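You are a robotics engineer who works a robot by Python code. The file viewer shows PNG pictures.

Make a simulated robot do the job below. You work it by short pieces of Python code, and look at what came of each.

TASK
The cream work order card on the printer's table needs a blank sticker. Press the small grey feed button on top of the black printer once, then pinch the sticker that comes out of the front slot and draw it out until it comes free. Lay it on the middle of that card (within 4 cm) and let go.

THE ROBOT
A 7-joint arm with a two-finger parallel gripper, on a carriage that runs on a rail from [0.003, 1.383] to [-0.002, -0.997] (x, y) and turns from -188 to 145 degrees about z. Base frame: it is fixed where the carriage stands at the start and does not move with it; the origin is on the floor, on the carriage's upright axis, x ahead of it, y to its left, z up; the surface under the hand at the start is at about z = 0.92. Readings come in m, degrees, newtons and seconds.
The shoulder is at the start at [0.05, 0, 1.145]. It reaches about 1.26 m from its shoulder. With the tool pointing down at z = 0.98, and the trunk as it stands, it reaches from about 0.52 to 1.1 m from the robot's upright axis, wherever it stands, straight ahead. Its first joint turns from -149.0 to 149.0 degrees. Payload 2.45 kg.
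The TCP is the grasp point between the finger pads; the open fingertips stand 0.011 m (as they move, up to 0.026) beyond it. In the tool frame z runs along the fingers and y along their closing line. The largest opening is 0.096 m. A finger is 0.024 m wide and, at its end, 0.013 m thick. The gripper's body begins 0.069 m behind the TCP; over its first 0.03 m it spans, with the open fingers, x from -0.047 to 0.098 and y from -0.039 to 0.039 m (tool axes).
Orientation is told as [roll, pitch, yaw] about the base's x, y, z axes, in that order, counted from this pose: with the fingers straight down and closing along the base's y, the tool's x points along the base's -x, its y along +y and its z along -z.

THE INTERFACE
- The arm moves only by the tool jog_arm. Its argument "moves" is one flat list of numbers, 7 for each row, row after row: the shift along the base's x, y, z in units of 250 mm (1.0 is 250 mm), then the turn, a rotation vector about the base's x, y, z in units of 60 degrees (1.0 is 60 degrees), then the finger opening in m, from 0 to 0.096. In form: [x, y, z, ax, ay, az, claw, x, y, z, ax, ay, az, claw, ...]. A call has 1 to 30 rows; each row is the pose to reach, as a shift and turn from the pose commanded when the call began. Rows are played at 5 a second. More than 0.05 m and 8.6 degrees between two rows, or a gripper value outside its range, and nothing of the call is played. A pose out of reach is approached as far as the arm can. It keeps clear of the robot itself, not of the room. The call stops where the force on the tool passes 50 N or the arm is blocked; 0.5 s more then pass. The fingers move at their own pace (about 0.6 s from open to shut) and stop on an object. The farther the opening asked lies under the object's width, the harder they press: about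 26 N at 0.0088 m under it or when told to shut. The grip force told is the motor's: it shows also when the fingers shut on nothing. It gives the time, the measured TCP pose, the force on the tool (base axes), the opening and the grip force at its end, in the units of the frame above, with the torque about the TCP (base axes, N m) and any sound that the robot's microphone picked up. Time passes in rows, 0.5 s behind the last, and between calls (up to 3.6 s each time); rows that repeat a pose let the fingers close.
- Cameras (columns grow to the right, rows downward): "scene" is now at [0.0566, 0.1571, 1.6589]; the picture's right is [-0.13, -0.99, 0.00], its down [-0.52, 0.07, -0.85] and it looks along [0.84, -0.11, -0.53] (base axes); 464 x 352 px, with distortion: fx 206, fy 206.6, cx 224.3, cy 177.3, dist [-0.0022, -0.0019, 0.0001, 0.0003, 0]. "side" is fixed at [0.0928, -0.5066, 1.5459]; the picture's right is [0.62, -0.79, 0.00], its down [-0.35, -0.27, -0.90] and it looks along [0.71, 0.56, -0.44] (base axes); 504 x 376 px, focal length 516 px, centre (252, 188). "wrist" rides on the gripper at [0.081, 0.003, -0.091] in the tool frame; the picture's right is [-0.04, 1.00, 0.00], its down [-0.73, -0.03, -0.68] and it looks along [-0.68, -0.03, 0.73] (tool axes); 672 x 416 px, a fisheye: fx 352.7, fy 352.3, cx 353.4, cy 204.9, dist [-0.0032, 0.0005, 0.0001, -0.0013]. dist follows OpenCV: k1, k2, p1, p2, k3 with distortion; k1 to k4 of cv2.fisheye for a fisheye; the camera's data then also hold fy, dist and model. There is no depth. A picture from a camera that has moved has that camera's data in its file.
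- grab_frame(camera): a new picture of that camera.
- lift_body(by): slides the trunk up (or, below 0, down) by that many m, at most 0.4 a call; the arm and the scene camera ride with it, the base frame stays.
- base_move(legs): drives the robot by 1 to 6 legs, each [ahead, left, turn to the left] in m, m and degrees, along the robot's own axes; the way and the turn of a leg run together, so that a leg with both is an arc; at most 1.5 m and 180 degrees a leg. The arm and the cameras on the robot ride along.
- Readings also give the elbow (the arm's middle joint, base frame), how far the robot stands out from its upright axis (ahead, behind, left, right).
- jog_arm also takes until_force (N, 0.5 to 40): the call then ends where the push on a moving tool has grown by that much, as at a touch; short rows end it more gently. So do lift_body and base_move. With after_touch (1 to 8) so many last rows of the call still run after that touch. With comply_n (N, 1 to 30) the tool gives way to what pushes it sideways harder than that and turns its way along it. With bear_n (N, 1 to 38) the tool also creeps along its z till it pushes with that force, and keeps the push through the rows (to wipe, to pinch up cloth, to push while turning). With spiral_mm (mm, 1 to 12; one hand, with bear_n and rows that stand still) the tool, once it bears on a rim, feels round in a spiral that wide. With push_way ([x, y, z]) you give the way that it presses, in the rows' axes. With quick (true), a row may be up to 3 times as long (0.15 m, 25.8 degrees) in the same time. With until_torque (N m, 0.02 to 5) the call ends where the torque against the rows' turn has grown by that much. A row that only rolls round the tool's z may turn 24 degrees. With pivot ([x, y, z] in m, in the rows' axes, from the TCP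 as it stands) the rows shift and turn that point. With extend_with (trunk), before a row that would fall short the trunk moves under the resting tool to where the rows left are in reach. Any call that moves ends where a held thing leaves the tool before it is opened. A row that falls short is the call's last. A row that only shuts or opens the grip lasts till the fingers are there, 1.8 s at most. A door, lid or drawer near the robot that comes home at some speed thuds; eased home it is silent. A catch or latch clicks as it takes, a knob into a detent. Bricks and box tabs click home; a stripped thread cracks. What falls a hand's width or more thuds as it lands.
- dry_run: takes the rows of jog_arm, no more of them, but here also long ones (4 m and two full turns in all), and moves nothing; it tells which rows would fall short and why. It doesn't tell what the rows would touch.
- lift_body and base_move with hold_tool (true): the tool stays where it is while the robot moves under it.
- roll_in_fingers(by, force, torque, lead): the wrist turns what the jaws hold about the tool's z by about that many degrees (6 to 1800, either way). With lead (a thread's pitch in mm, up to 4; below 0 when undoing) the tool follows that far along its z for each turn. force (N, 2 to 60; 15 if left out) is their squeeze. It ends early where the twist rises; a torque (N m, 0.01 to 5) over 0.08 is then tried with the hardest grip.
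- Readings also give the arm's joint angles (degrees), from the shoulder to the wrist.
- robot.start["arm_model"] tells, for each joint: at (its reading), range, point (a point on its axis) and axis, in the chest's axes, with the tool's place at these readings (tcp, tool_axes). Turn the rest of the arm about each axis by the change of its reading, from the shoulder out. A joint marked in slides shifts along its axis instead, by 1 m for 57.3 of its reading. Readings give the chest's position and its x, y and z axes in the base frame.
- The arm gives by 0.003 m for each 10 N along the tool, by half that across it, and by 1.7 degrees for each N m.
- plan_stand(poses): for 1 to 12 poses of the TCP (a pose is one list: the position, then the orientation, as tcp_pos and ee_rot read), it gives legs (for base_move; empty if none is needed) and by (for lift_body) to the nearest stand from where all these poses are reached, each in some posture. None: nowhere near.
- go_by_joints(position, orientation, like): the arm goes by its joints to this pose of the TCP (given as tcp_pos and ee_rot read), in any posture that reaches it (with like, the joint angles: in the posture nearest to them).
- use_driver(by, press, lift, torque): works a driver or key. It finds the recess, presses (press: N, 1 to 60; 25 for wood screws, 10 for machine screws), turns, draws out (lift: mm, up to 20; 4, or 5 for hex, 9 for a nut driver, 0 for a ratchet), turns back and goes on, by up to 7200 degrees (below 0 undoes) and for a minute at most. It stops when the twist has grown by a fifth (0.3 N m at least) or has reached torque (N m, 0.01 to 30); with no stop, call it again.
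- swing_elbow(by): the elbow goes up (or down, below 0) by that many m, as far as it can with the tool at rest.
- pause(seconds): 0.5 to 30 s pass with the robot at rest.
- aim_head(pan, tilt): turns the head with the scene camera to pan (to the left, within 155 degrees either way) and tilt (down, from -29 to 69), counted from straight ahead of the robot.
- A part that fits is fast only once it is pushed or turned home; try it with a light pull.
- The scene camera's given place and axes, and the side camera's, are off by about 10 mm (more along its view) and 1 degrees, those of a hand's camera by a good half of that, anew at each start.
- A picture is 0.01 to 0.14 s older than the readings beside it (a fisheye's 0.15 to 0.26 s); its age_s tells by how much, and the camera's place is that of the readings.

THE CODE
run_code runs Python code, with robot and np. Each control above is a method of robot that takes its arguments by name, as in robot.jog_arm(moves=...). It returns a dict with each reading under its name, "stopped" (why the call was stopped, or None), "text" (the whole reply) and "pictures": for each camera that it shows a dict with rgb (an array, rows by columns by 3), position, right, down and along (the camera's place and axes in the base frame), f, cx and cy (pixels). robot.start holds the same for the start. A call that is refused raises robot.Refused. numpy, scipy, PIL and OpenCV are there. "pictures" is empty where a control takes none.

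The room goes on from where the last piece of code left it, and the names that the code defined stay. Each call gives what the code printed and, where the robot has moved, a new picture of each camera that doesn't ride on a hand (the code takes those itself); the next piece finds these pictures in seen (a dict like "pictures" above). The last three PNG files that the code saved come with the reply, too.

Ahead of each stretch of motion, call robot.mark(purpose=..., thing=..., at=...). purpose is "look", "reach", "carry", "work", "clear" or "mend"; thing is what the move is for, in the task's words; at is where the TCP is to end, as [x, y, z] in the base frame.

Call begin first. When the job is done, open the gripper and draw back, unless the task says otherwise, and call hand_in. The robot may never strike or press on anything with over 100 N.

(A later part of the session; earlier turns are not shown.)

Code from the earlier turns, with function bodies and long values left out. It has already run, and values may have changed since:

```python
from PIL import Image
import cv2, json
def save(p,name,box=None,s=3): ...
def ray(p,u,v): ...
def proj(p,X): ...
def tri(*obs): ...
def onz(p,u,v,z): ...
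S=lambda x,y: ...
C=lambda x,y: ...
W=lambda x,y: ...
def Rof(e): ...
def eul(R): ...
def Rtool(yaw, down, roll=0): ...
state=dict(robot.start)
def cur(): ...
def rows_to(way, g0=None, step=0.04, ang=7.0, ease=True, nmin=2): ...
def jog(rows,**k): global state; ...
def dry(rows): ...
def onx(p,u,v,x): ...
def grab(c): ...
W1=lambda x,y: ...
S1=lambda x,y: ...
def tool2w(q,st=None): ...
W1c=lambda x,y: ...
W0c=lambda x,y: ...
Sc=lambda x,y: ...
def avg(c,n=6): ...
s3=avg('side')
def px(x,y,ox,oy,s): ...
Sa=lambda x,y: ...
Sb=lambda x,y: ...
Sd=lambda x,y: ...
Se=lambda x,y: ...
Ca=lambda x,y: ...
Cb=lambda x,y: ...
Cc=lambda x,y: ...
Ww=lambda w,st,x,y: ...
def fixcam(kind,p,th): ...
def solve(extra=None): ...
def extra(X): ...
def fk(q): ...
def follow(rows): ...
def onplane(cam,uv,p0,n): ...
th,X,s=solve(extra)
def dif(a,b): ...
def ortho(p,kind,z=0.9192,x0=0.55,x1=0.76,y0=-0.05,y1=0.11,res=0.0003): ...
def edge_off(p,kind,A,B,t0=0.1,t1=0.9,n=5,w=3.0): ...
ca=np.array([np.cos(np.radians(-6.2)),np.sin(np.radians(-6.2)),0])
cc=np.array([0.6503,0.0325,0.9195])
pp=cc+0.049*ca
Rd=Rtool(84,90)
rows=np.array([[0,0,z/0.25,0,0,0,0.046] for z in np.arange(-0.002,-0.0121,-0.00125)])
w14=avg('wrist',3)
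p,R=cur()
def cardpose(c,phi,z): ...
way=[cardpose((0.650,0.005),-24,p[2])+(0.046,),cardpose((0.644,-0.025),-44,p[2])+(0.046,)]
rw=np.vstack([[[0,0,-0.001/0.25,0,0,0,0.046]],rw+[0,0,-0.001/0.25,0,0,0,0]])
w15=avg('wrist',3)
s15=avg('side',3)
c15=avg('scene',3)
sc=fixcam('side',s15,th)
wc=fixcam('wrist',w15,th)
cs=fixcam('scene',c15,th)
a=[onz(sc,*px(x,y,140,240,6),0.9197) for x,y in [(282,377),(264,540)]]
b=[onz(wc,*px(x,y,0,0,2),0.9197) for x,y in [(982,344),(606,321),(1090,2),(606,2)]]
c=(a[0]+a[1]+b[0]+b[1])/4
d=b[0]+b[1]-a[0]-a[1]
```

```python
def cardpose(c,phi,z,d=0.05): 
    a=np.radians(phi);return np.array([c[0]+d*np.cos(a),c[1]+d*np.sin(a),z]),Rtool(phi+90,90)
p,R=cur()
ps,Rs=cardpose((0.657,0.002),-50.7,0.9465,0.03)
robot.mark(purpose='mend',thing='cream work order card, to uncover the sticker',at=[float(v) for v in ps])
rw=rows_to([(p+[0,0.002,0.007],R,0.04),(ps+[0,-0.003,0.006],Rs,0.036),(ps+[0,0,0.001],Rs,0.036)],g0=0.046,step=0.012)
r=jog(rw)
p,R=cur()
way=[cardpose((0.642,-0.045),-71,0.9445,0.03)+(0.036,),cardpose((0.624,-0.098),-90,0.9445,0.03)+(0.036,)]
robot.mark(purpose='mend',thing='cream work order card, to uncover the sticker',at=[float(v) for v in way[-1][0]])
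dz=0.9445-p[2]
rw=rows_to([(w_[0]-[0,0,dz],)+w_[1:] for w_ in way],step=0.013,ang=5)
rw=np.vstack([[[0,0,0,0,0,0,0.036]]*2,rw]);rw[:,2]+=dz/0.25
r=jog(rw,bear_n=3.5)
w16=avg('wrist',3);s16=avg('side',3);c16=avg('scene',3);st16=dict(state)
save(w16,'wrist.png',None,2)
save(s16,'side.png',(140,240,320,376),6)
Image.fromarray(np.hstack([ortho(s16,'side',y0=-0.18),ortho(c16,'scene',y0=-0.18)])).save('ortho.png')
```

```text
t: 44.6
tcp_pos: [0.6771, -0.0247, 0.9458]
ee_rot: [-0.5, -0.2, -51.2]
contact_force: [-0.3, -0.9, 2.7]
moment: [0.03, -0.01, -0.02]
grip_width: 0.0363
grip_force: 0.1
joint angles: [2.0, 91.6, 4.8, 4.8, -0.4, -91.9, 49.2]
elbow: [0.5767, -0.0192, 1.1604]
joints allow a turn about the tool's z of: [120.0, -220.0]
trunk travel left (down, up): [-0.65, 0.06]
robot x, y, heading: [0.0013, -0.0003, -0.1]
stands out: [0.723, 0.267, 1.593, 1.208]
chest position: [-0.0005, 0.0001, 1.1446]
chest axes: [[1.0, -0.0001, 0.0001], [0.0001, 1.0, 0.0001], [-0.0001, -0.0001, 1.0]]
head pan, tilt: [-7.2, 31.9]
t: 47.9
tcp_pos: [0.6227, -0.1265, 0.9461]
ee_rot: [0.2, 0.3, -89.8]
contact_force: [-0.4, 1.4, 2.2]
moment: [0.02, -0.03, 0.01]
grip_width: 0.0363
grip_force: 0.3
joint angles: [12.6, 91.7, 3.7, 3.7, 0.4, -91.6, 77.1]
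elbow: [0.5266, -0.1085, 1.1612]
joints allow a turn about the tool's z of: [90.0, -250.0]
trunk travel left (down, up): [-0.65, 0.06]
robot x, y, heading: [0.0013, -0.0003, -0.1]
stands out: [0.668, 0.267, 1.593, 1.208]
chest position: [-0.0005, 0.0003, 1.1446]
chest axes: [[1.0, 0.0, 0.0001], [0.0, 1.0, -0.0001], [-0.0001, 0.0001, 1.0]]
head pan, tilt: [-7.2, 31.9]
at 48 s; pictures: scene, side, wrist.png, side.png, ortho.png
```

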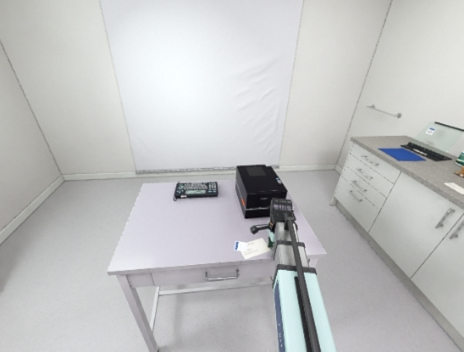

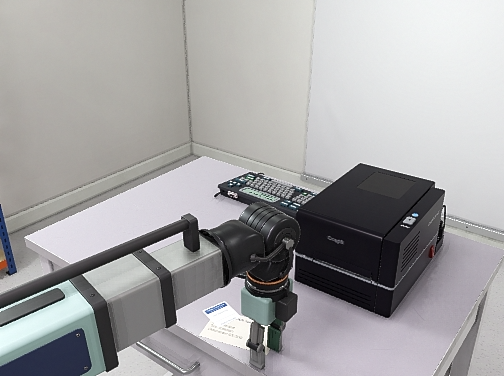

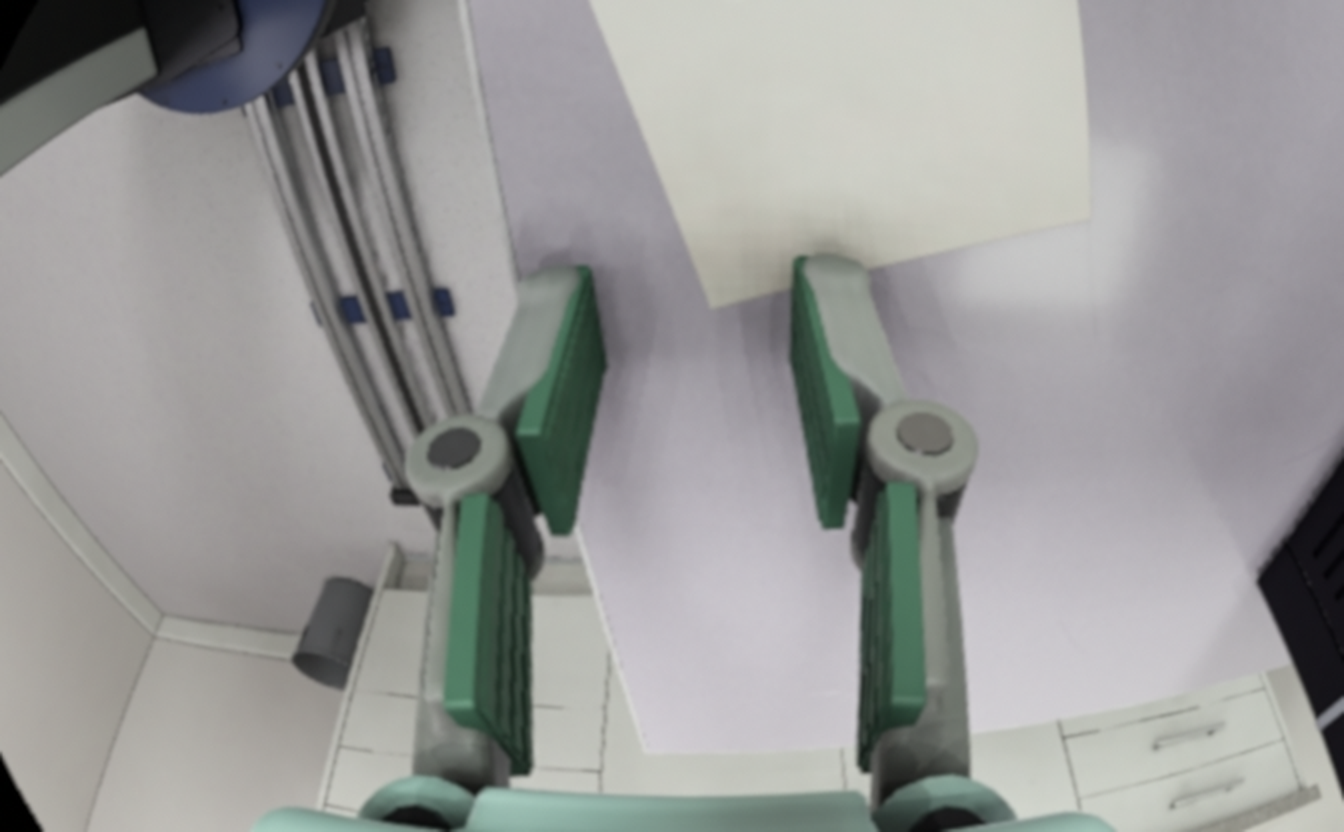

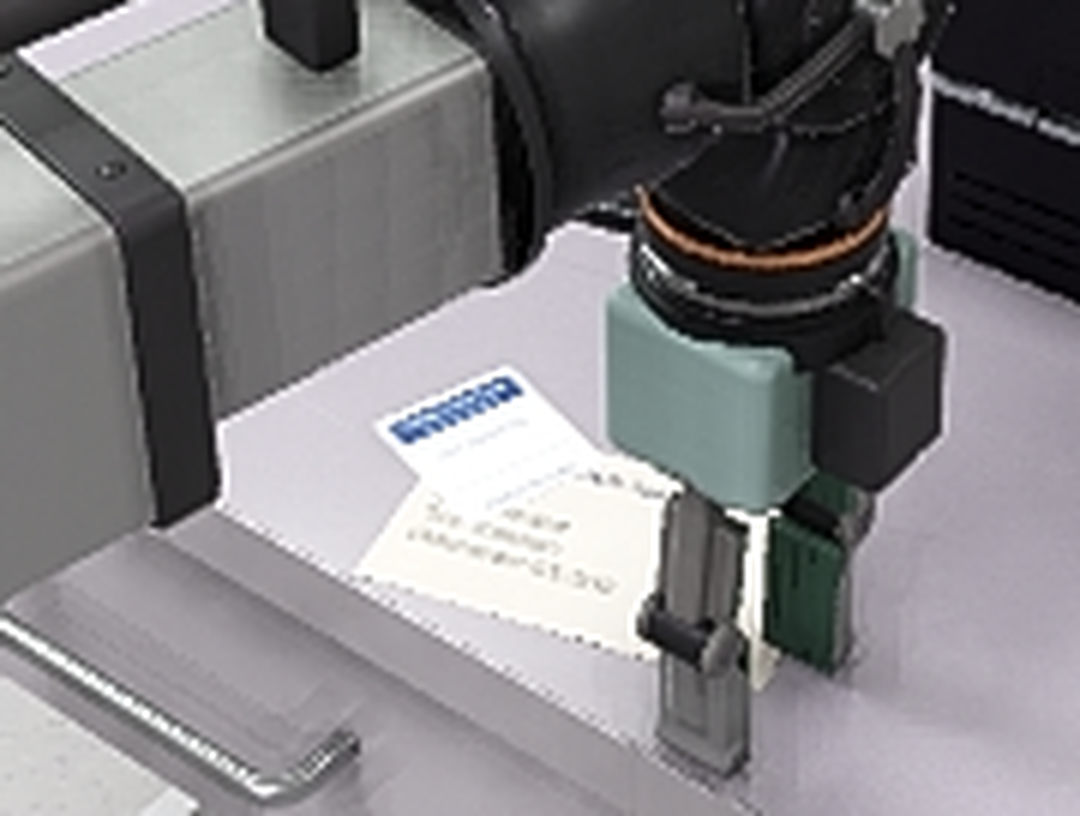

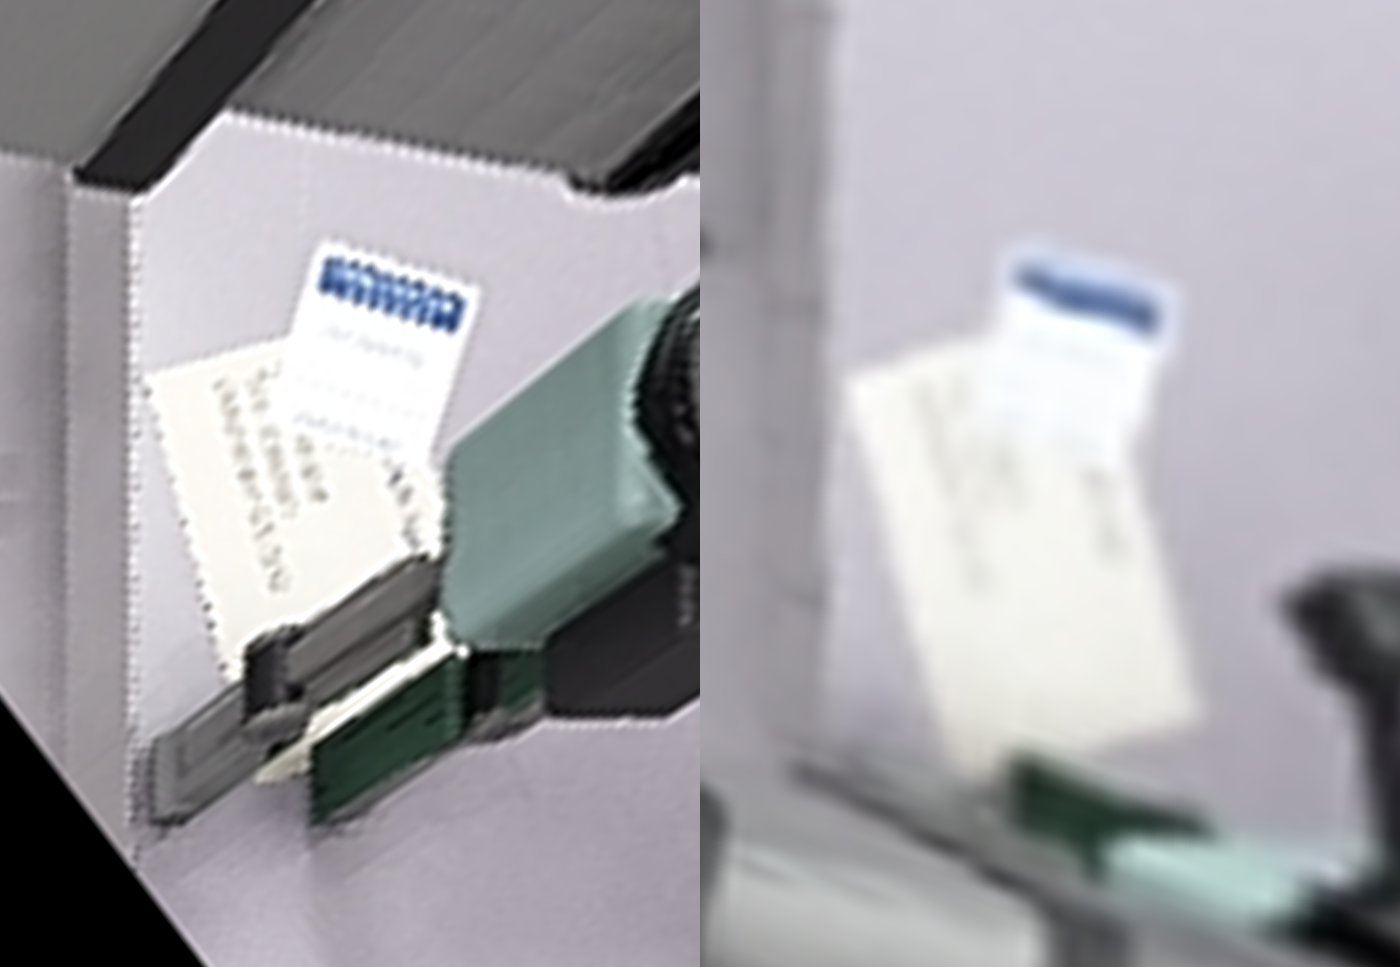

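```python
sc=fixcam('side',s16,th);wc=fixcam('wrist',w16,th)
NR=onz(sc,*px(357,572,140,240,6),0.9195)
FR,FL=[onz(wc,*px(x,y,0,0,2),0.9195) for x,y in [(713,309),(1090,217)]]
print(NR,FR,FL,np.linalg.norm(NR-FR),np.linalg.norm(FL-FR))
cc2=(NR+FL)/2;a2=(FR-NR)/np.linalg.norm(FR-NR);print(cc2,np.degrees(np.arctan2(a2[1],a2[0])))
TL,TR=[onz(sc,*px(x,y,140,240,6),0.92) for x,y in [(372,425),(514,363)]]
u=(TR-TL)/np.linalg.norm(TR-TL);v=np.array([-u[1],u[0],0]);sc2=(TL+TR)/2-0.029*v
print(TL,TR,np.linalg.norm(TR-TL),sc2,np.degrees(np.arctan2(v[1],v[0])),np.linalg.norm((sc2-cc2)[:2]))
import matplotlib
def rect(c,a,l,w):
    b=np.array([-a[1],a[0],0]);return np.array([c+a*l*i/2+b*w*j/2 for i,j in [(1,1),(1,-1),(-1,-1),(-1,1)]])
ar,poly=cv2.intersectConvexConvex(rect(cc2,a2,.127,.076)[:,:2].astype(np.float32)*1000,rect(sc2,v,.058,.051)[:,:2].astype(np.float32)*1000)
M=cv2.moments(poly);ov=np.array([M['m10'],M['m01']])/M['m00']/1000;print(ar,poly[:,0],ov)
```

```text
[ 0.594  -0.0037  0.9195] [ 0.6263 -0.1271  0.9195] [ 0.7007 -0.1057  0.9195] 0.12755724205234292 0.07741653570136035
[ 0.6473 -0.0547  0.9195] -75.33188345981108
[0.6451 0.037  0.92  ] [0.6952 0.0214 0.92  ] 0.05247256425981109 [0.6615 0.0015 0.92  ] 72.70459994714764 0.057971800618776145
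Traceback (most recent call last):
  File "code34", line 10, in <module>
    import matplotlib
ModuleNotFoundError: No module named 'matplotlib'
at 48 s; pictures: none, as the robot has not moved
```

```python
def rect(c,a,l,w):
    b=np.array([-a[1],a[0],0]);return np.array([c+a*l*i/2+b*w*j/2 for i,j in [(1,1),(1,-1),(-1,-1),(-1,1)]])
ar,poly=cv2.intersectConvexConvex(rect(cc2,a2,.127,.076)[:,:2].astype(np.float32)*1000,rect(sc2,v,.058,.051)[:,:2].astype(np.float32)*1000)
M=cv2.moments(poly);ov=np.array([M['m10'],M['m01']])/M['m00']/1000;print(ar,poly[:,0],ov)
p,R=cur()
seat=np.array([ov[0],ov[1]-0.001,0.9505]);Rs=Rtool(0,90)
robot.mark(purpose='mend',thing='sticker, to the middle of the card',at=[float(seat[0]),float(seat[1]),0.947])
rw=rows_to([(p+[0.002,0.008,0.012],R,0.03),(seat+[-0.003,-0.015,0.01],Rs,0.004),(seat,Rs,0.004)],g0=0.036,step=0.022)
r=jog(rw)
w17=avg('wrist',3);s17=avg('side',3);st17=dict(state)
save(w17,'wrist.png',None,2)
save(s17,'side.png',(140,240,320,376),6)
```

```text
1617.641357421875 [[668.0321  16.3528]
 [679.3699 -26.9625]
 [677.2537 -33.7586]
 [628.5597 -18.5964]
 [636.9052   8.2053]] [ 0.6556 -0.0088]
t: 50.3
tcp_pos: [0.6577, -0.0083, 0.9515]
ee_rot: [-0.4, -0.2, -89.8]
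contact_force: [0.1, -0.1, 0.3]
moment: [0.03, 0.01, -0.01]
grip_width: 0.0035
grip_force: 0.0
joint angles: [0.8, 92.2, 4.3, 4.3, -0.2, -92.5, 89.1]
elbow: [0.5579, -0.0076, 1.1649]
joints allow a turn about the tool's z of: [80.0, -260.0]
trunk travel left (down, up): [-0.65, 0.06]
robot x, y, heading: [0.0013, -0.0003, -0.1]
stands out: [0.696, 0.267, 1.593, 1.208]
chest position: [-0.0004, 0.0002, 1.1446]
chest axes: [[1.0, 0.0, 0.0], [0.0, 1.0, 0.0], [0.0, 0.0, 1.0]]
head pan, tilt: [-7.2, 31.9]
at 50 s; pictures: scene, side, wrist.png, side.png
```

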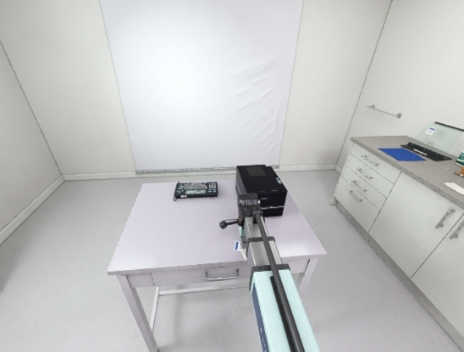

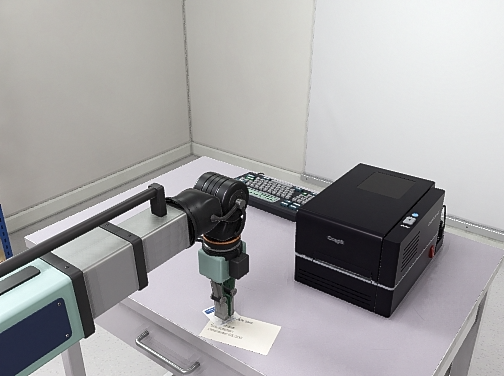

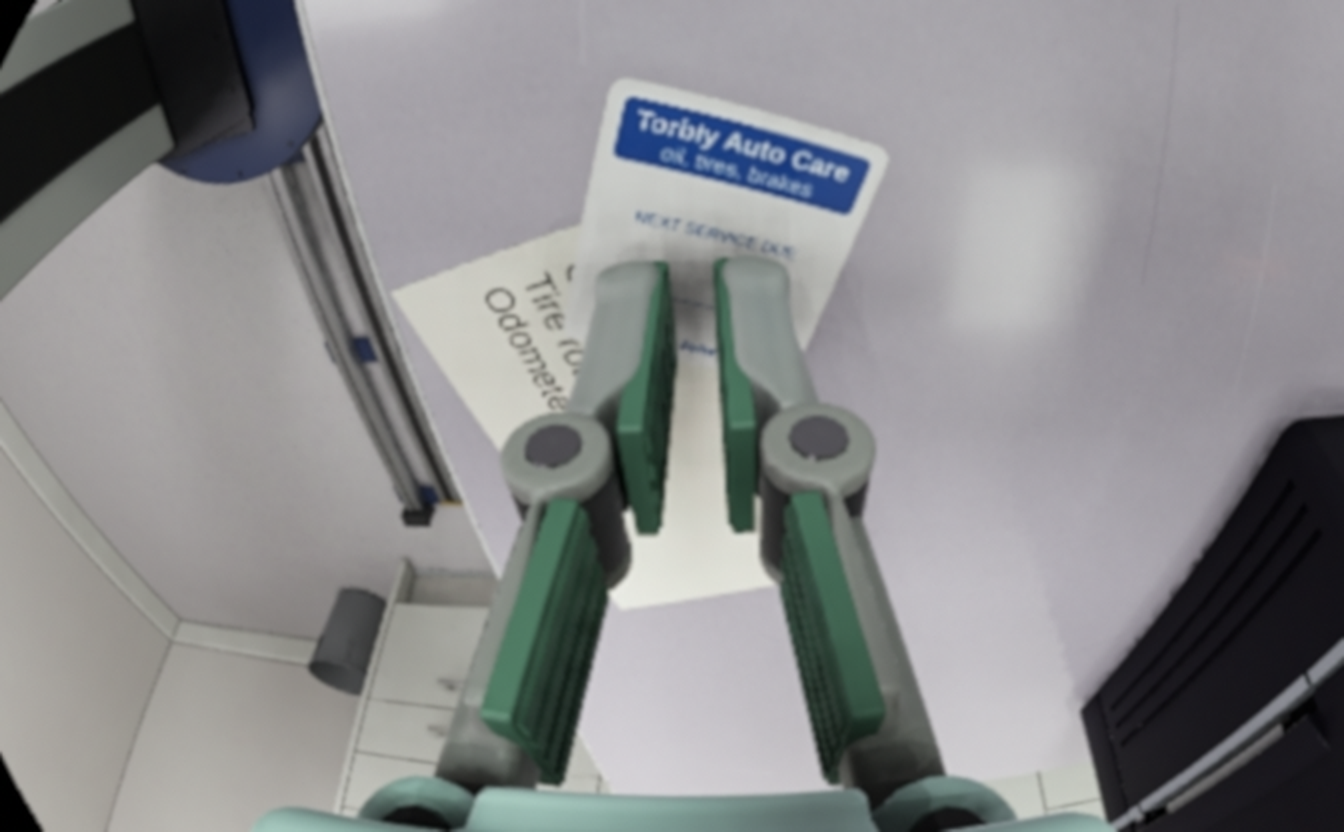

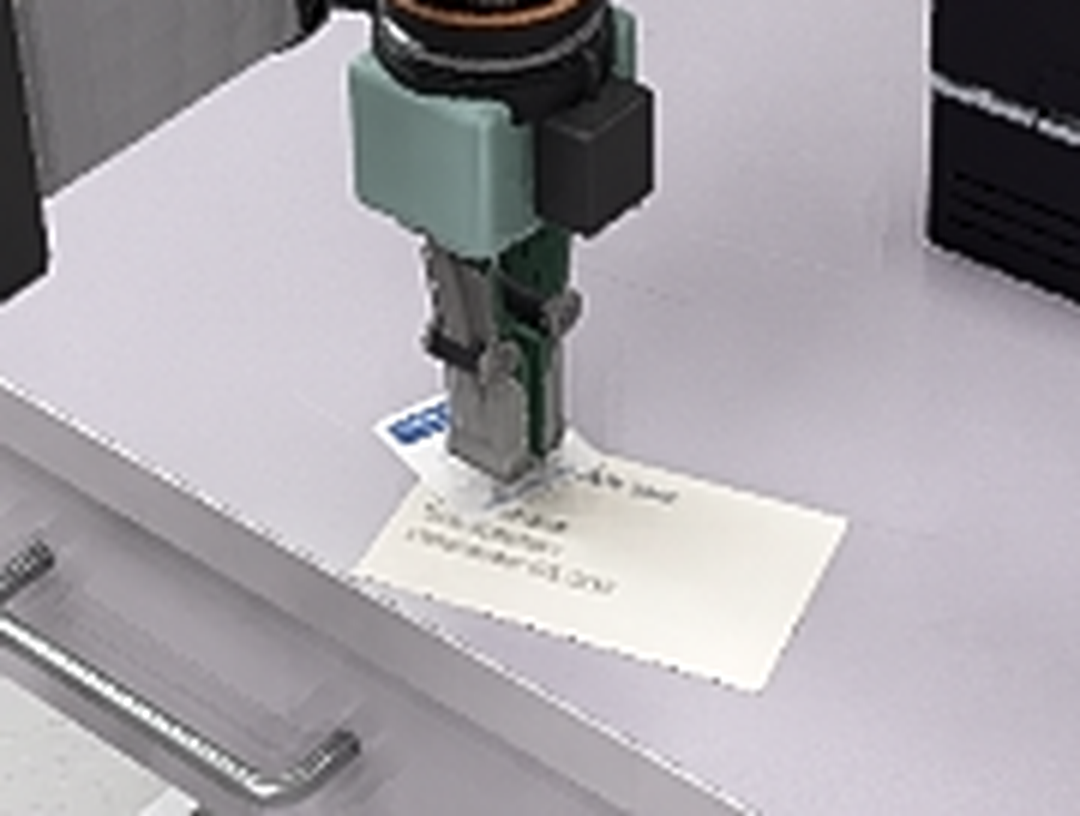

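```python
dz=[-0.001,-0.002]+list(np.arange(-0.0024,-0.0071,-0.0003))
rows=np.array([[max(-0.005,-0.0025*(i+1))/0.25,max(-0.002,-0.001*(i+1))/0.25,z/0.25,0,0,0,0.004] for i,z in enumerate(dz)])
r=jog(rows,until_force=1.2)
w18=avg('wrist',3);st18=dict(state)
save(w18,'wrist.png',(180,20,480,240),4)
```

```text
t: 52.9
tcp_pos: [0.6535, -0.0116, 0.9451]
ee_rot: [-0.4, -0.2, -89.8]
contact_force: [-0.1, -0.7, 0.2]
moment: [0.0, 0.02, 0.0]
grip_width: 0.0035
grip_force: 0.0
joint angles: [1.0, 91.7, 4.1, 4.1, -0.2, -92.0, 88.8]
elbow: [0.5551, -0.0071, 1.1593]
joints allow a turn about the tool's z of: [80.0, -260.0]
trunk travel left (down, up): [-0.65, 0.06]
robot x, y, heading: [0.0013, -0.0003, -0.1]
stands out: [0.692, 0.267, 1.593, 1.208]
chest position: [-0.0004, 0.0002, 1.1446]
chest axes: [[1.0, 0.0, 0.0], [0.0, 1.0, 0.0], [0.0, 0.0, 1.0]]
head pan, tilt: [-7.2, 31.9]
stopped in row 10: the force on the tool changed by as much as was asked; the commanded pose now lies on the row's line, as far along as the tool got
at 53 s; pictures: scene, side, wrist.png
```

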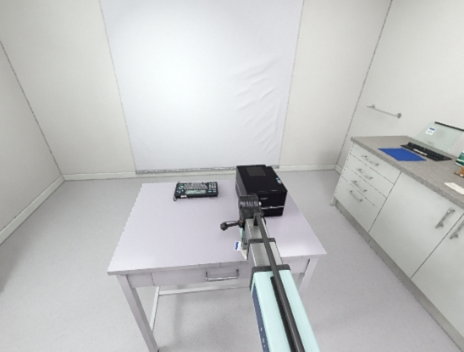

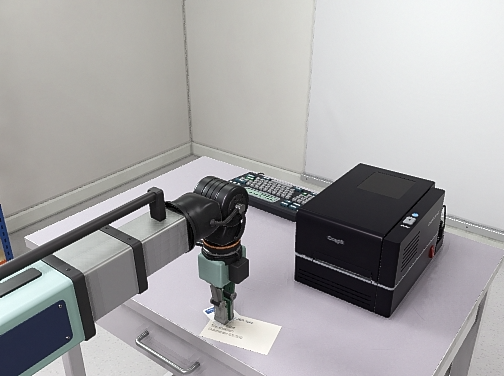

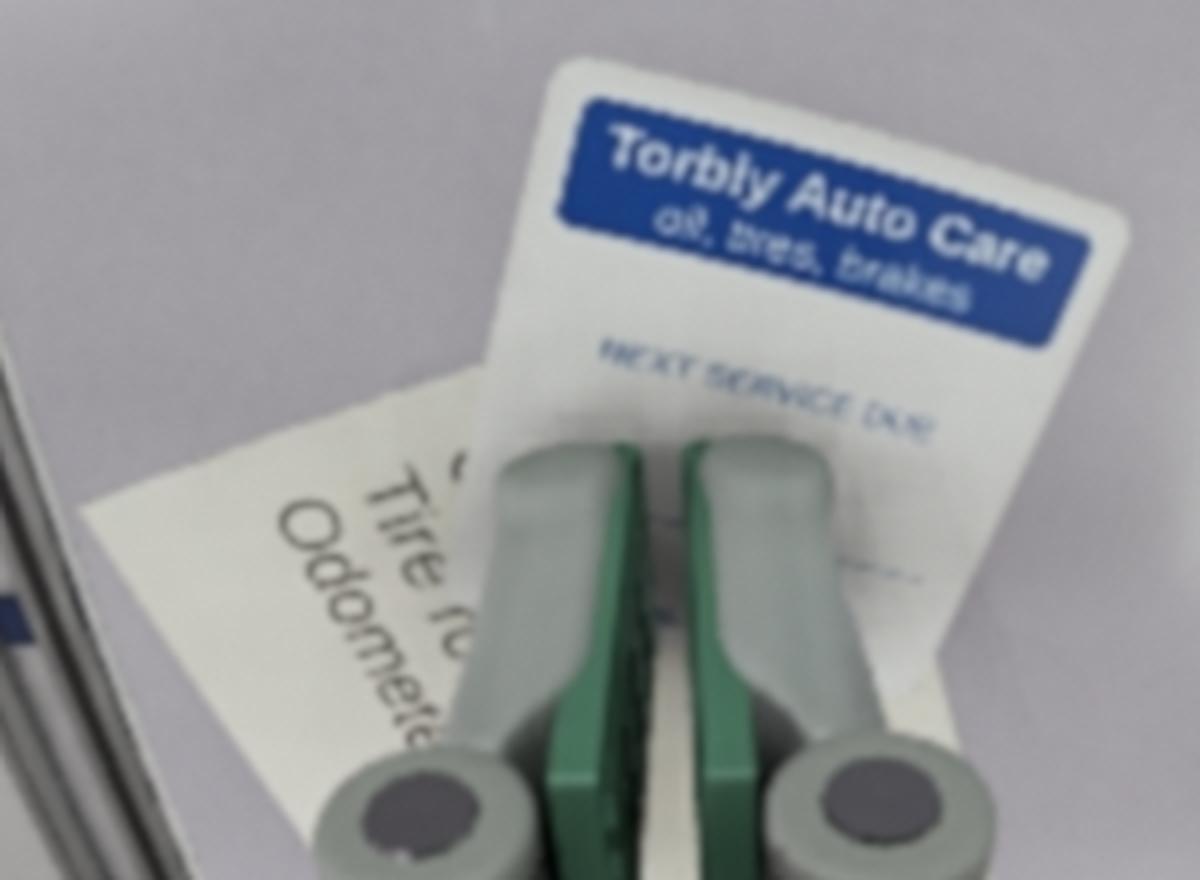

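```python
p,R=cur()
tgt=p+[-0.007,-0.028,0]
robot.mark(purpose='mend',thing='sticker, to the middle of the card',at=[float(v) for v in tgt])
rw=rows_to([(tgt,R,0.004)],step=0.004)
r=jog(np.vstack([[[0,0,0,0,0,0,0.004]],rw]),bear_n=1.3)
w19=avg('wrist',3);s19=avg('side',3);st19=dict(state)
save(w19,'wrist.png',None,2)
save(s19,'side.png',(140,240,320,376),6)
```

```text
t: 55.6
tcp_pos: [0.6452, -0.0398, 0.9468]
ee_rot: [-0.4, -0.2, -89.8]
contact_force: [-0.2, 0.5, 1.6]
moment: [-0.01, -0.01, 0.0]
grip_width: 0.0035
grip_force: 0.0
joint angles: [3.8, 91.7, 4.0, 4.0, -0.2, -92.0, 86.0]
elbow: [0.5477, -0.0323, 1.1602]
joints allow a turn about the tool's z of: [80.0, -250.0]
trunk travel left (down, up): [-0.65, 0.06]
robot x, y, heading: [0.0013, -0.0003, -0.1]
stands out: [0.686, 0.267, 1.593, 1.208]
chest position: [-0.0005, 0.0002, 1.1446]
chest axes: [[1.0, 0.0, 0.0001], [0.0, 1.0, 0.0], [-0.0001, 0.0, 1.0]]
head pan, tilt: [-7.2, 31.9]
at 56 s; pictures: scene, side, wrist.png, side.png
```

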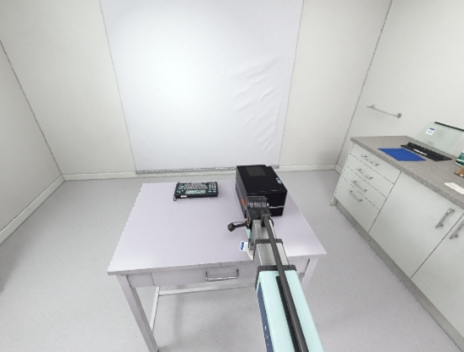

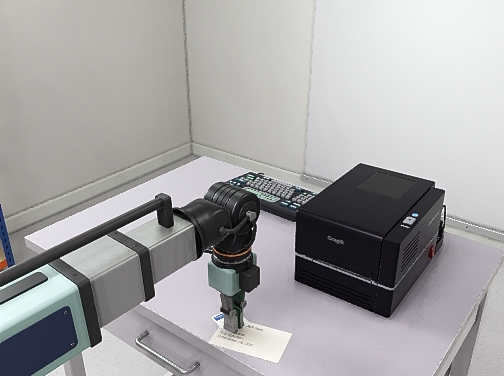

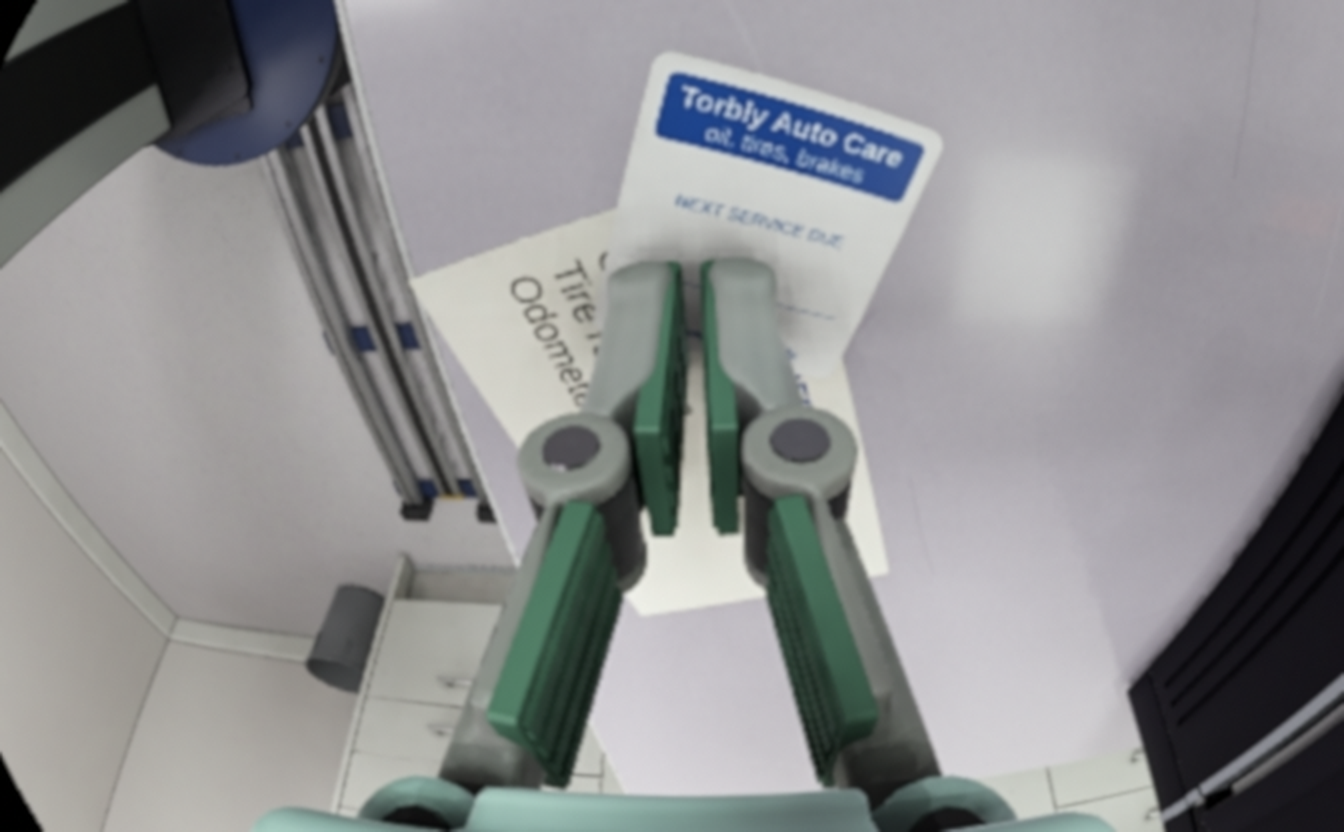

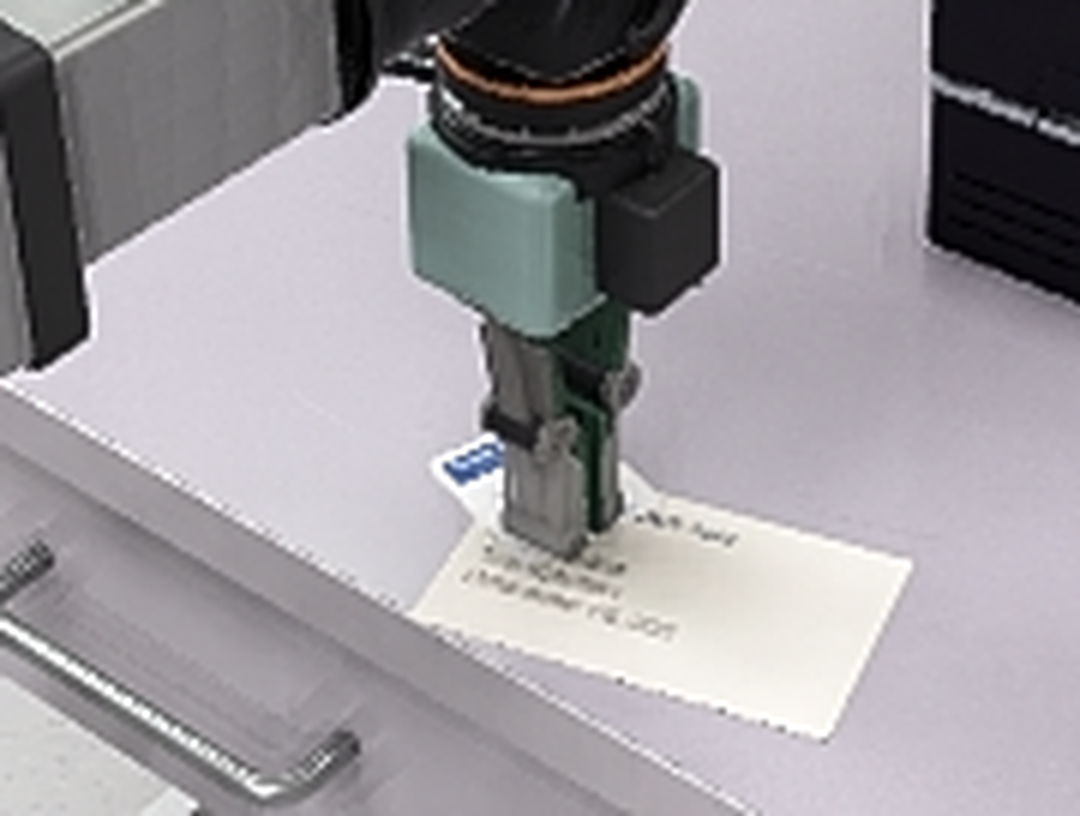

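```python
sc=fixcam('side',s19,th);wc=fixcam('wrist',w19,th)
Wp=lambda x,y,z=0.9195:onz(wc,*px(x,y,0,0,2),z)
print('card wrist',Wp(411,283),Wp(640,615),Wp(889,572))
print('card side',[onz(sc,*px(x,y,140,240,6),0.9195) for x,y in [(410,619),(826,741),(912,561)]])
NR,FR,FL=Wp(411,283),Wp(640,615),Wp(889,572)
cc2=(NR+FL)/2;a2=(FR-NR)/np.linalg.norm(FR-NR);b2=np.array([-a2[1],a2[0],0]);print(cc2,np.degrees(np.arctan2(a2[1],a2[0])))
TL,TR=Wp(657,47,.92),Wp(949,134,.92)
u=(TR-TL)/np.linalg.norm(TR-TL);v=np.array([-u[1],u[0],0]);sc2=(TL+TR)/2-0.029*v
print(TL,TR,np.linalg.norm(TR-TL),sc2,np.degrees(np.arctan2(v[1],v[0])))
rel=np.array([(sc2-cc2)@a2,(sc2-cc2)@b2])*1000;ang0=np.arctan2(v@b2,v@a2);print('in card frame',rel,np.degrees(ang0))
from scipy.optimize import minimize
def box2(c,t,l,w):
    a=np.array([np.cos(t),np.sin(t)]);b=np.array([-a[1],a[0]]);return np.array([c+a*l*i/2+b*w*j/2 for i,j in [(1,1),(-1,1),(-1,-1),(1,-1)]])
def near(pt,B):
    best=None
    for i in range(4):
        e=B[(i+1)%4]-B[i];L=np.linalg.norm(e);e=e/L;n=np.array([e[1],-e[0]]);d=(pt-B[i])@n
        if best is None or d>best[0]: best=(d,n)
    return best
def sim(path,fth,mu,c,q0,show=False):
    q=np.array(q0,float);out=[]
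    for k in range(len(path)-1):
        F=box2(path[k],fth,13,24);dp=path[k+1]-path[k];B=box2(q[:2],q[2],58,51);rowsA=[];rb=[]
        cs=[(pt,-near(pt,B)[1],near(pt,B)[0]) for pt in F]+[(pt,near(pt,F)[1],near(pt,F)[0]) for pt in B]
        for pt,n,g in cs:
            if g>1.5: continue
            r_=pt-q[:2];t=np.array([-n[1],n[0]])
            for sg in (1,-1):
                d=n+sg*mu*t;rowsA.append([d[0],d[1],(r_[0]*d[1]-r_[1]*d[0])/c]);rb.append(d@dp-g)
        if rowsA:
            A=np.array(rowsA);bb=np.array(rb)
            x=minimize(lambda x:x@x,np.zeros(3),jac=lambda x:2*x,constraints=dict(type='ineq',fun=lambda x:A@x-bb,jac=lambda x:A),method='SLSQP').x
            q+=[x[0],x[1],x[2]/c]
        out.append(np.r_[path[k+1],q[:2],np.degrees(q[2])])
    return np.array(out)
for mu in (0.5,1.0):
  for c in (24,34):
    path=np.linspace([-100,53],[10,53],221)
    o=sim(path,0,mu,c,[rel[0],rel[1],ang0]);print(mu,c);print(o[19::25].round(0))
```

```text
card wrist [ 0.587  -0.0304  0.9195] [ 0.6204 -0.1555  0.9195] [ 0.6964 -0.1351  0.9195]
card side [array([ 0.5888, -0.0289,  0.9195]), array([ 0.6222, -0.1506,  0.9195]), array([ 0.6958, -0.1301,  0.9195])]
[ 0.6417 -0.0828  0.9195] -75.05148045546932
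[0.6406 0.0118 0.92  ] [ 0.6898 -0.0036  0.92  ] 0.05155385533594944 [ 0.6565 -0.0236  0.92  ] 72.61945568059984
in card frame [-53.3442  29.5991] 147.67093613606914
0.5 24
[[-90.  53. -53.  30. 148.]
 [-78.  53. -45.  27. 143.]
 [-65.  53. -34.  24. 135.]
 [-52.  53. -25.  20. 127.]
 [-40.  53. -18.  16. 119.]
 [-28.  53. -13.  13. 111.]
 [-15.  53. -11.  10. 105.]
 [ -2.  53. -10.   9. 100.]
 [ 10.  53. -10.   8.  98.]]
0.5 34
[[-90.  53. -53.  30. 148.]
 [-78.  53. -45.  28. 144.]
 [-65.  53. -33.  26. 140.]
 [-52.  53. -23.  23. 135.]
 [-40.  53. -14.  19. 130.]
 [-28.  53.  -7.  16. 124.]
 [-15.  53.  -1.  12. 118.]
 [ -2.  53.   3.   9. 113.]
 [ 10.  53.   6.   7. 108.]]
1.0 24
[[-90.  53. -53.  30. 148.]
 [-78.  53. -45.  27. 143.]
 [-65.  53. -34.  24. 135.]
 [-52.  53. -25.  21. 126.]
 [-40.  53. -17.  17. 115.]
 [-28.  53. -10.  14. 103.]
 [-15.  53.  -7.  12.  97.]
 [ -2.  53.  -6.  11.  94.]
 [ 10.  53.  -6.  11.  92.]]
1.0 34
[[-90.  53. -53.  30. 148.]
 [-78.  53. -45.  28. 144.]
 [-65.  53. -33.  26. 139.]
 [-52.  53. -22.  23. 134.]
 [-40.  53. -12.  21. 127.]
 [-28.  53.  -2.  18. 119.]
 [-15.  53.   6.  15. 112.]
 [ -2.  53.  11.  13. 106.]
 [ 10.  53.  15.  11. 102.]]
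at 56 s; pictures: none, as the robot has not moved
```

```python
p,R=cur()
hdc=np.degrees(np.arctan2(a2[1],a2[0]))
Rp=Rtool(hdc+180,90)
st_=cc2-0.051*a2+0.0545*b2;st_[2]=0.946
robot.mark(purpose='mend',thing='sticker, to the middle of the card',at=[float(v) for v in st_])
rw=rows_to([(p+[0,0,0.008],R,0.004),(p+[0.018,0.01,0.016],Rtool(50,90),0.06),(st_,Rp,0.08)],g0=0.004,step=0.012,ang=7.5)
r=jog(rw)
w20=avg('wrist',3);s20=avg('side',3);st20=dict(state)
save(w20,'wrist.png',None,2)
save(s20,'side.png',(140,240,320,376),6)
```

```text
t: 59.7
tcp_pos: [0.6821, -0.0188, 0.9438]
ee_rot: [0.5, 0.0, 14.8]
contact_force: [0.0, 0.7, -0.4]
moment: [0.02, -0.04, 0.01]
grip_width: 0.08
grip_force: 0.1
joint angles: [1.9, 91.4, 5.0, 5.0, 0.3, -91.6, -16.6]
elbow: [0.5848, -0.0168, 1.1564]
joints allow a turn about the tool's z of: [180.0, -150.0]
trunk travel left (down, up): [-0.65, 0.06]
robot x, y, heading: [0.0013, -0.0003, -0.1]
stands out: [0.732, 0.267, 1.593, 1.208]
chest position: [-0.0004, 0.0001, 1.1446]
chest axes: [[1.0, 0.0, 0.0], [0.0, 1.0, 0.0], [0.0, 0.0, 1.0]]
head pan, tilt: [-7.2, 31.9]
at 60 s; pictures: scene, side, wrist.png, side.png
```

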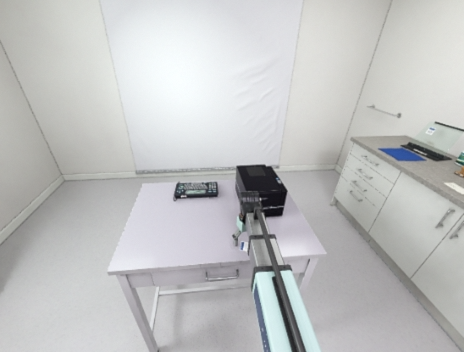

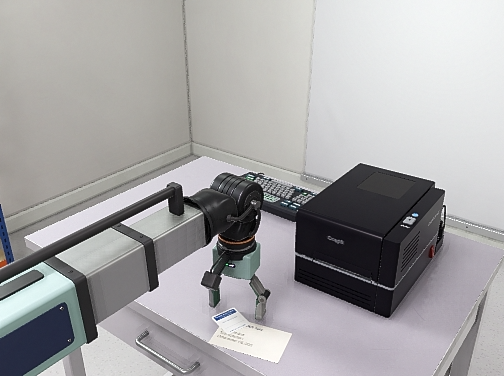

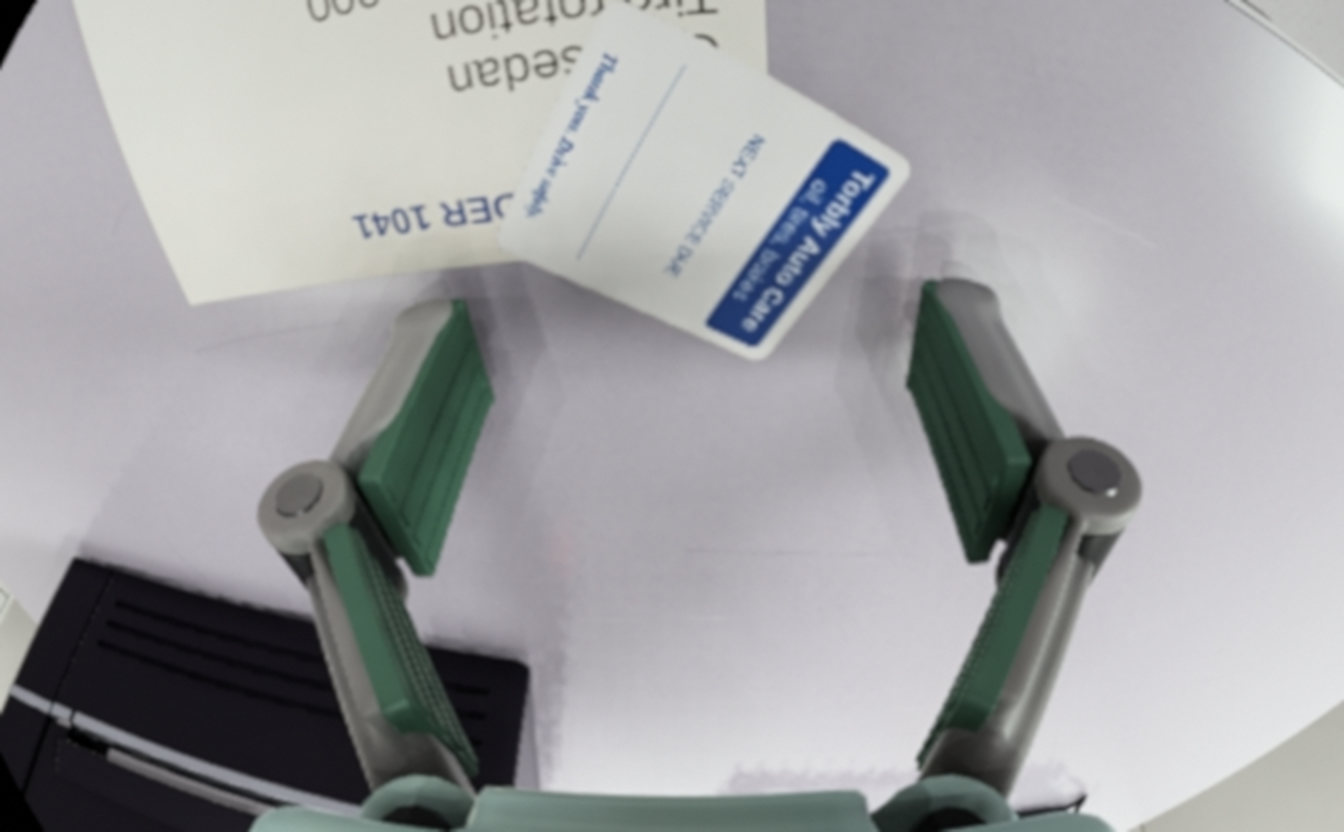

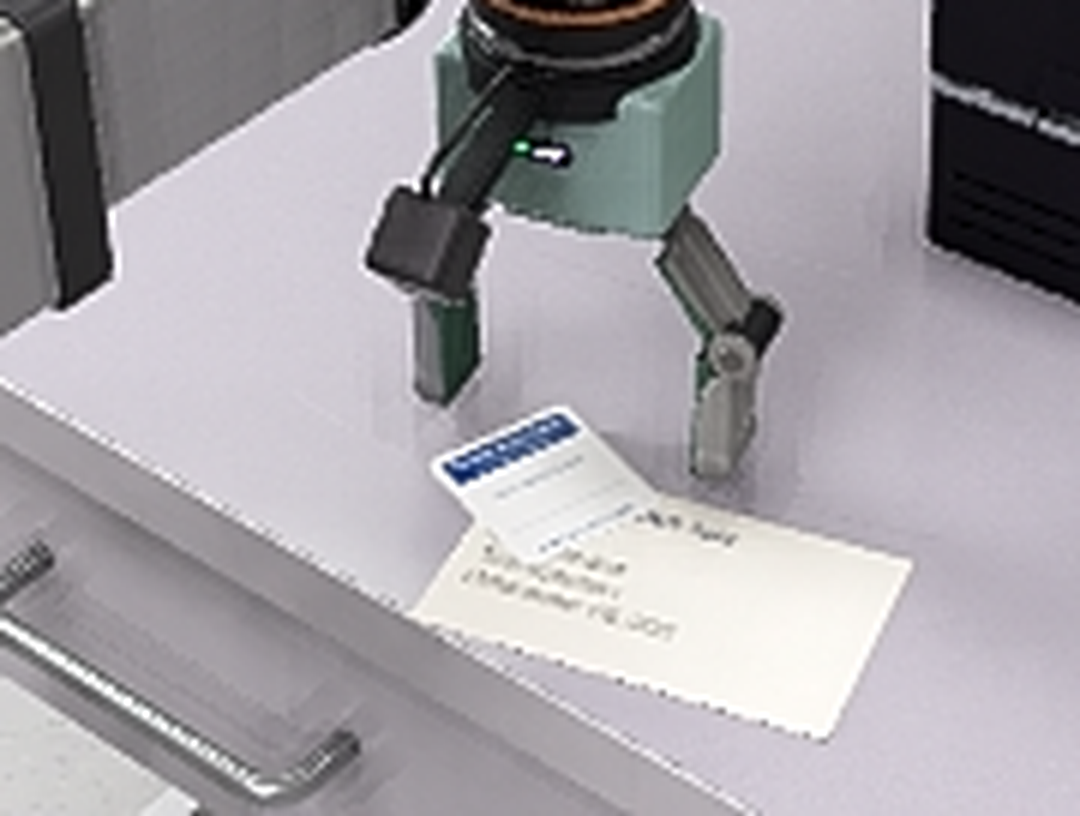

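```python
wc=fixcam('wrist',w20,th);p,R=cur()
for nm,(x,y) in dict(cardFL=(192,305),cardEdge=(515,262),cardShort=(768,72),TL=(915,162),TR=(764,367),BR=(496,248)).items():
    Y=onz(wc,*px(x,y,0,0,2),0.9203);print(nm,Y,R.T@(Y-p))
for x,y,xt in [(462,300,0.012),(925,282,0.012)]:
    Y=onplane(wc,px(x,y,0,0,2),p+R[:,0]*xt,R[:,0]);print('tip',R.T@(Y-p),Y)
```

```text
cardFL [ 0.6973 -0.1326  0.9203] [ 0.0144 -0.1141  0.0225]
cardEdge [ 0.6761 -0.0556  0.9203] [ 0.0152 -0.0343  0.0232]
cardShort [ 0.6328 -0.019   0.9203] [0.0477 0.0122 0.0236]
TL [0.6417 0.0094 0.9203] [0.0319 0.0374 0.0238]
TR [ 0.6912 -0.0044  0.9203] [-0.0125  0.0114  0.0236]
BR [ 0.6737 -0.0593  0.9203] [ 0.0185 -0.0372  0.0232]
tip [ 0.012  -0.0436  0.0165] [ 0.6816 -0.0639  0.9269]
tip [0.012  0.0396 0.0162] [0.6603 0.0165 0.9279]
at 60 s; pictures: none, as the robot has not moved
```

```python
rv=-0.6*b2/60
dz=[-0.002,-0.004]+list(np.arange(-0.005,-0.0111,-0.0008))
rows=np.array([list((0.0008*b2+[0,0,z])/0.25)+list(rv)+[0.08] for z in dz])
r=jog(rows,until_force=2.0)
p,R=cur()
tgt=p+0.036*a2
robot.mark(purpose='mend',thing='sticker, to the middle of the card',at=[float(v) for v in tgt])
rw=rows_to([(tgt,R,0.08)],step=0.005)
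r=jog(np.vstack([[[0,0,0,0,0,0,0.08]],rw]),bear_n=3)
w21=avg('wrist',3);s21=avg('side',3);st21=dict(state)
save(w21,'wrist.png',None,2)
save(s21,'side.png',(140,240,320,376),6)
```

```text
t: 61.9
tcp_pos: [0.6825, -0.0194, 0.9366]
ee_rot: [-0.2, -0.2, 14.6]
contact_force: [-0.7, -0.1, 0.3]
moment: [0.04, 0.0, -0.01]
grip_width: 0.08
grip_force: 0.3
joint angles: [1.7, 90.8, 4.9, 4.9, -0.1, -90.6, -16.4]
elbow: [0.5808, -0.0181, 1.1502]
joints allow a turn about the tool's z of: [180.0, -150.0]
trunk travel left (down, up): [-0.65, 0.06]
robot x, y, heading: [0.0013, -0.0003, -0.1]
stands out: [0.732, 0.267, 1.593, 1.208]
chest position: [-0.0004, 0.0002, 1.1446]
chest axes: [[1.0, 0.0, 0.0], [0.0, 1.0, 0.0], [0.0, 0.0, 1.0]]
head pan, tilt: [-7.2, 31.9]
stopped in row 9: the force on the tool changed by as much as was asked; the commanded pose now lies on the row's line, as far along as the tool got
t: 64.7
tcp_pos: [0.6914, -0.0536, 0.9373]
ee_rot: [-0.2, 0.0, 14.6]
contact_force: [-0.6, 2.1, 2.7]
moment: [0.18, 0.07, 0.0]
grip_width: 0.0806
grip_force: 1.7
joint angles: [4.6, 90.8, 5.3, 5.3, -0.2, -90.7, -19.4]
elbow: [0.5945, -0.0431, 1.1536]
joints allow a turn about the tool's z of: [190.0, -150.0]
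trunk travel left (down, up): [-0.65, 0.06]
robot x, y, heading: [0.0013, -0.0003, -0.1]
stands out: [0.741, 0.267, 1.593, 1.208]
chest position: [-0.0006, 0.0003, 1.1446]
chest axes: [[1.0, 0.0, 0.0002], [0.0, 1.0, -0.0001], [-0.0002, 0.0001, 1.0]]
head pan, tilt: [-7.2, 31.9]
at 65 s; pictures: scene, side, wrist.png, side.png
```

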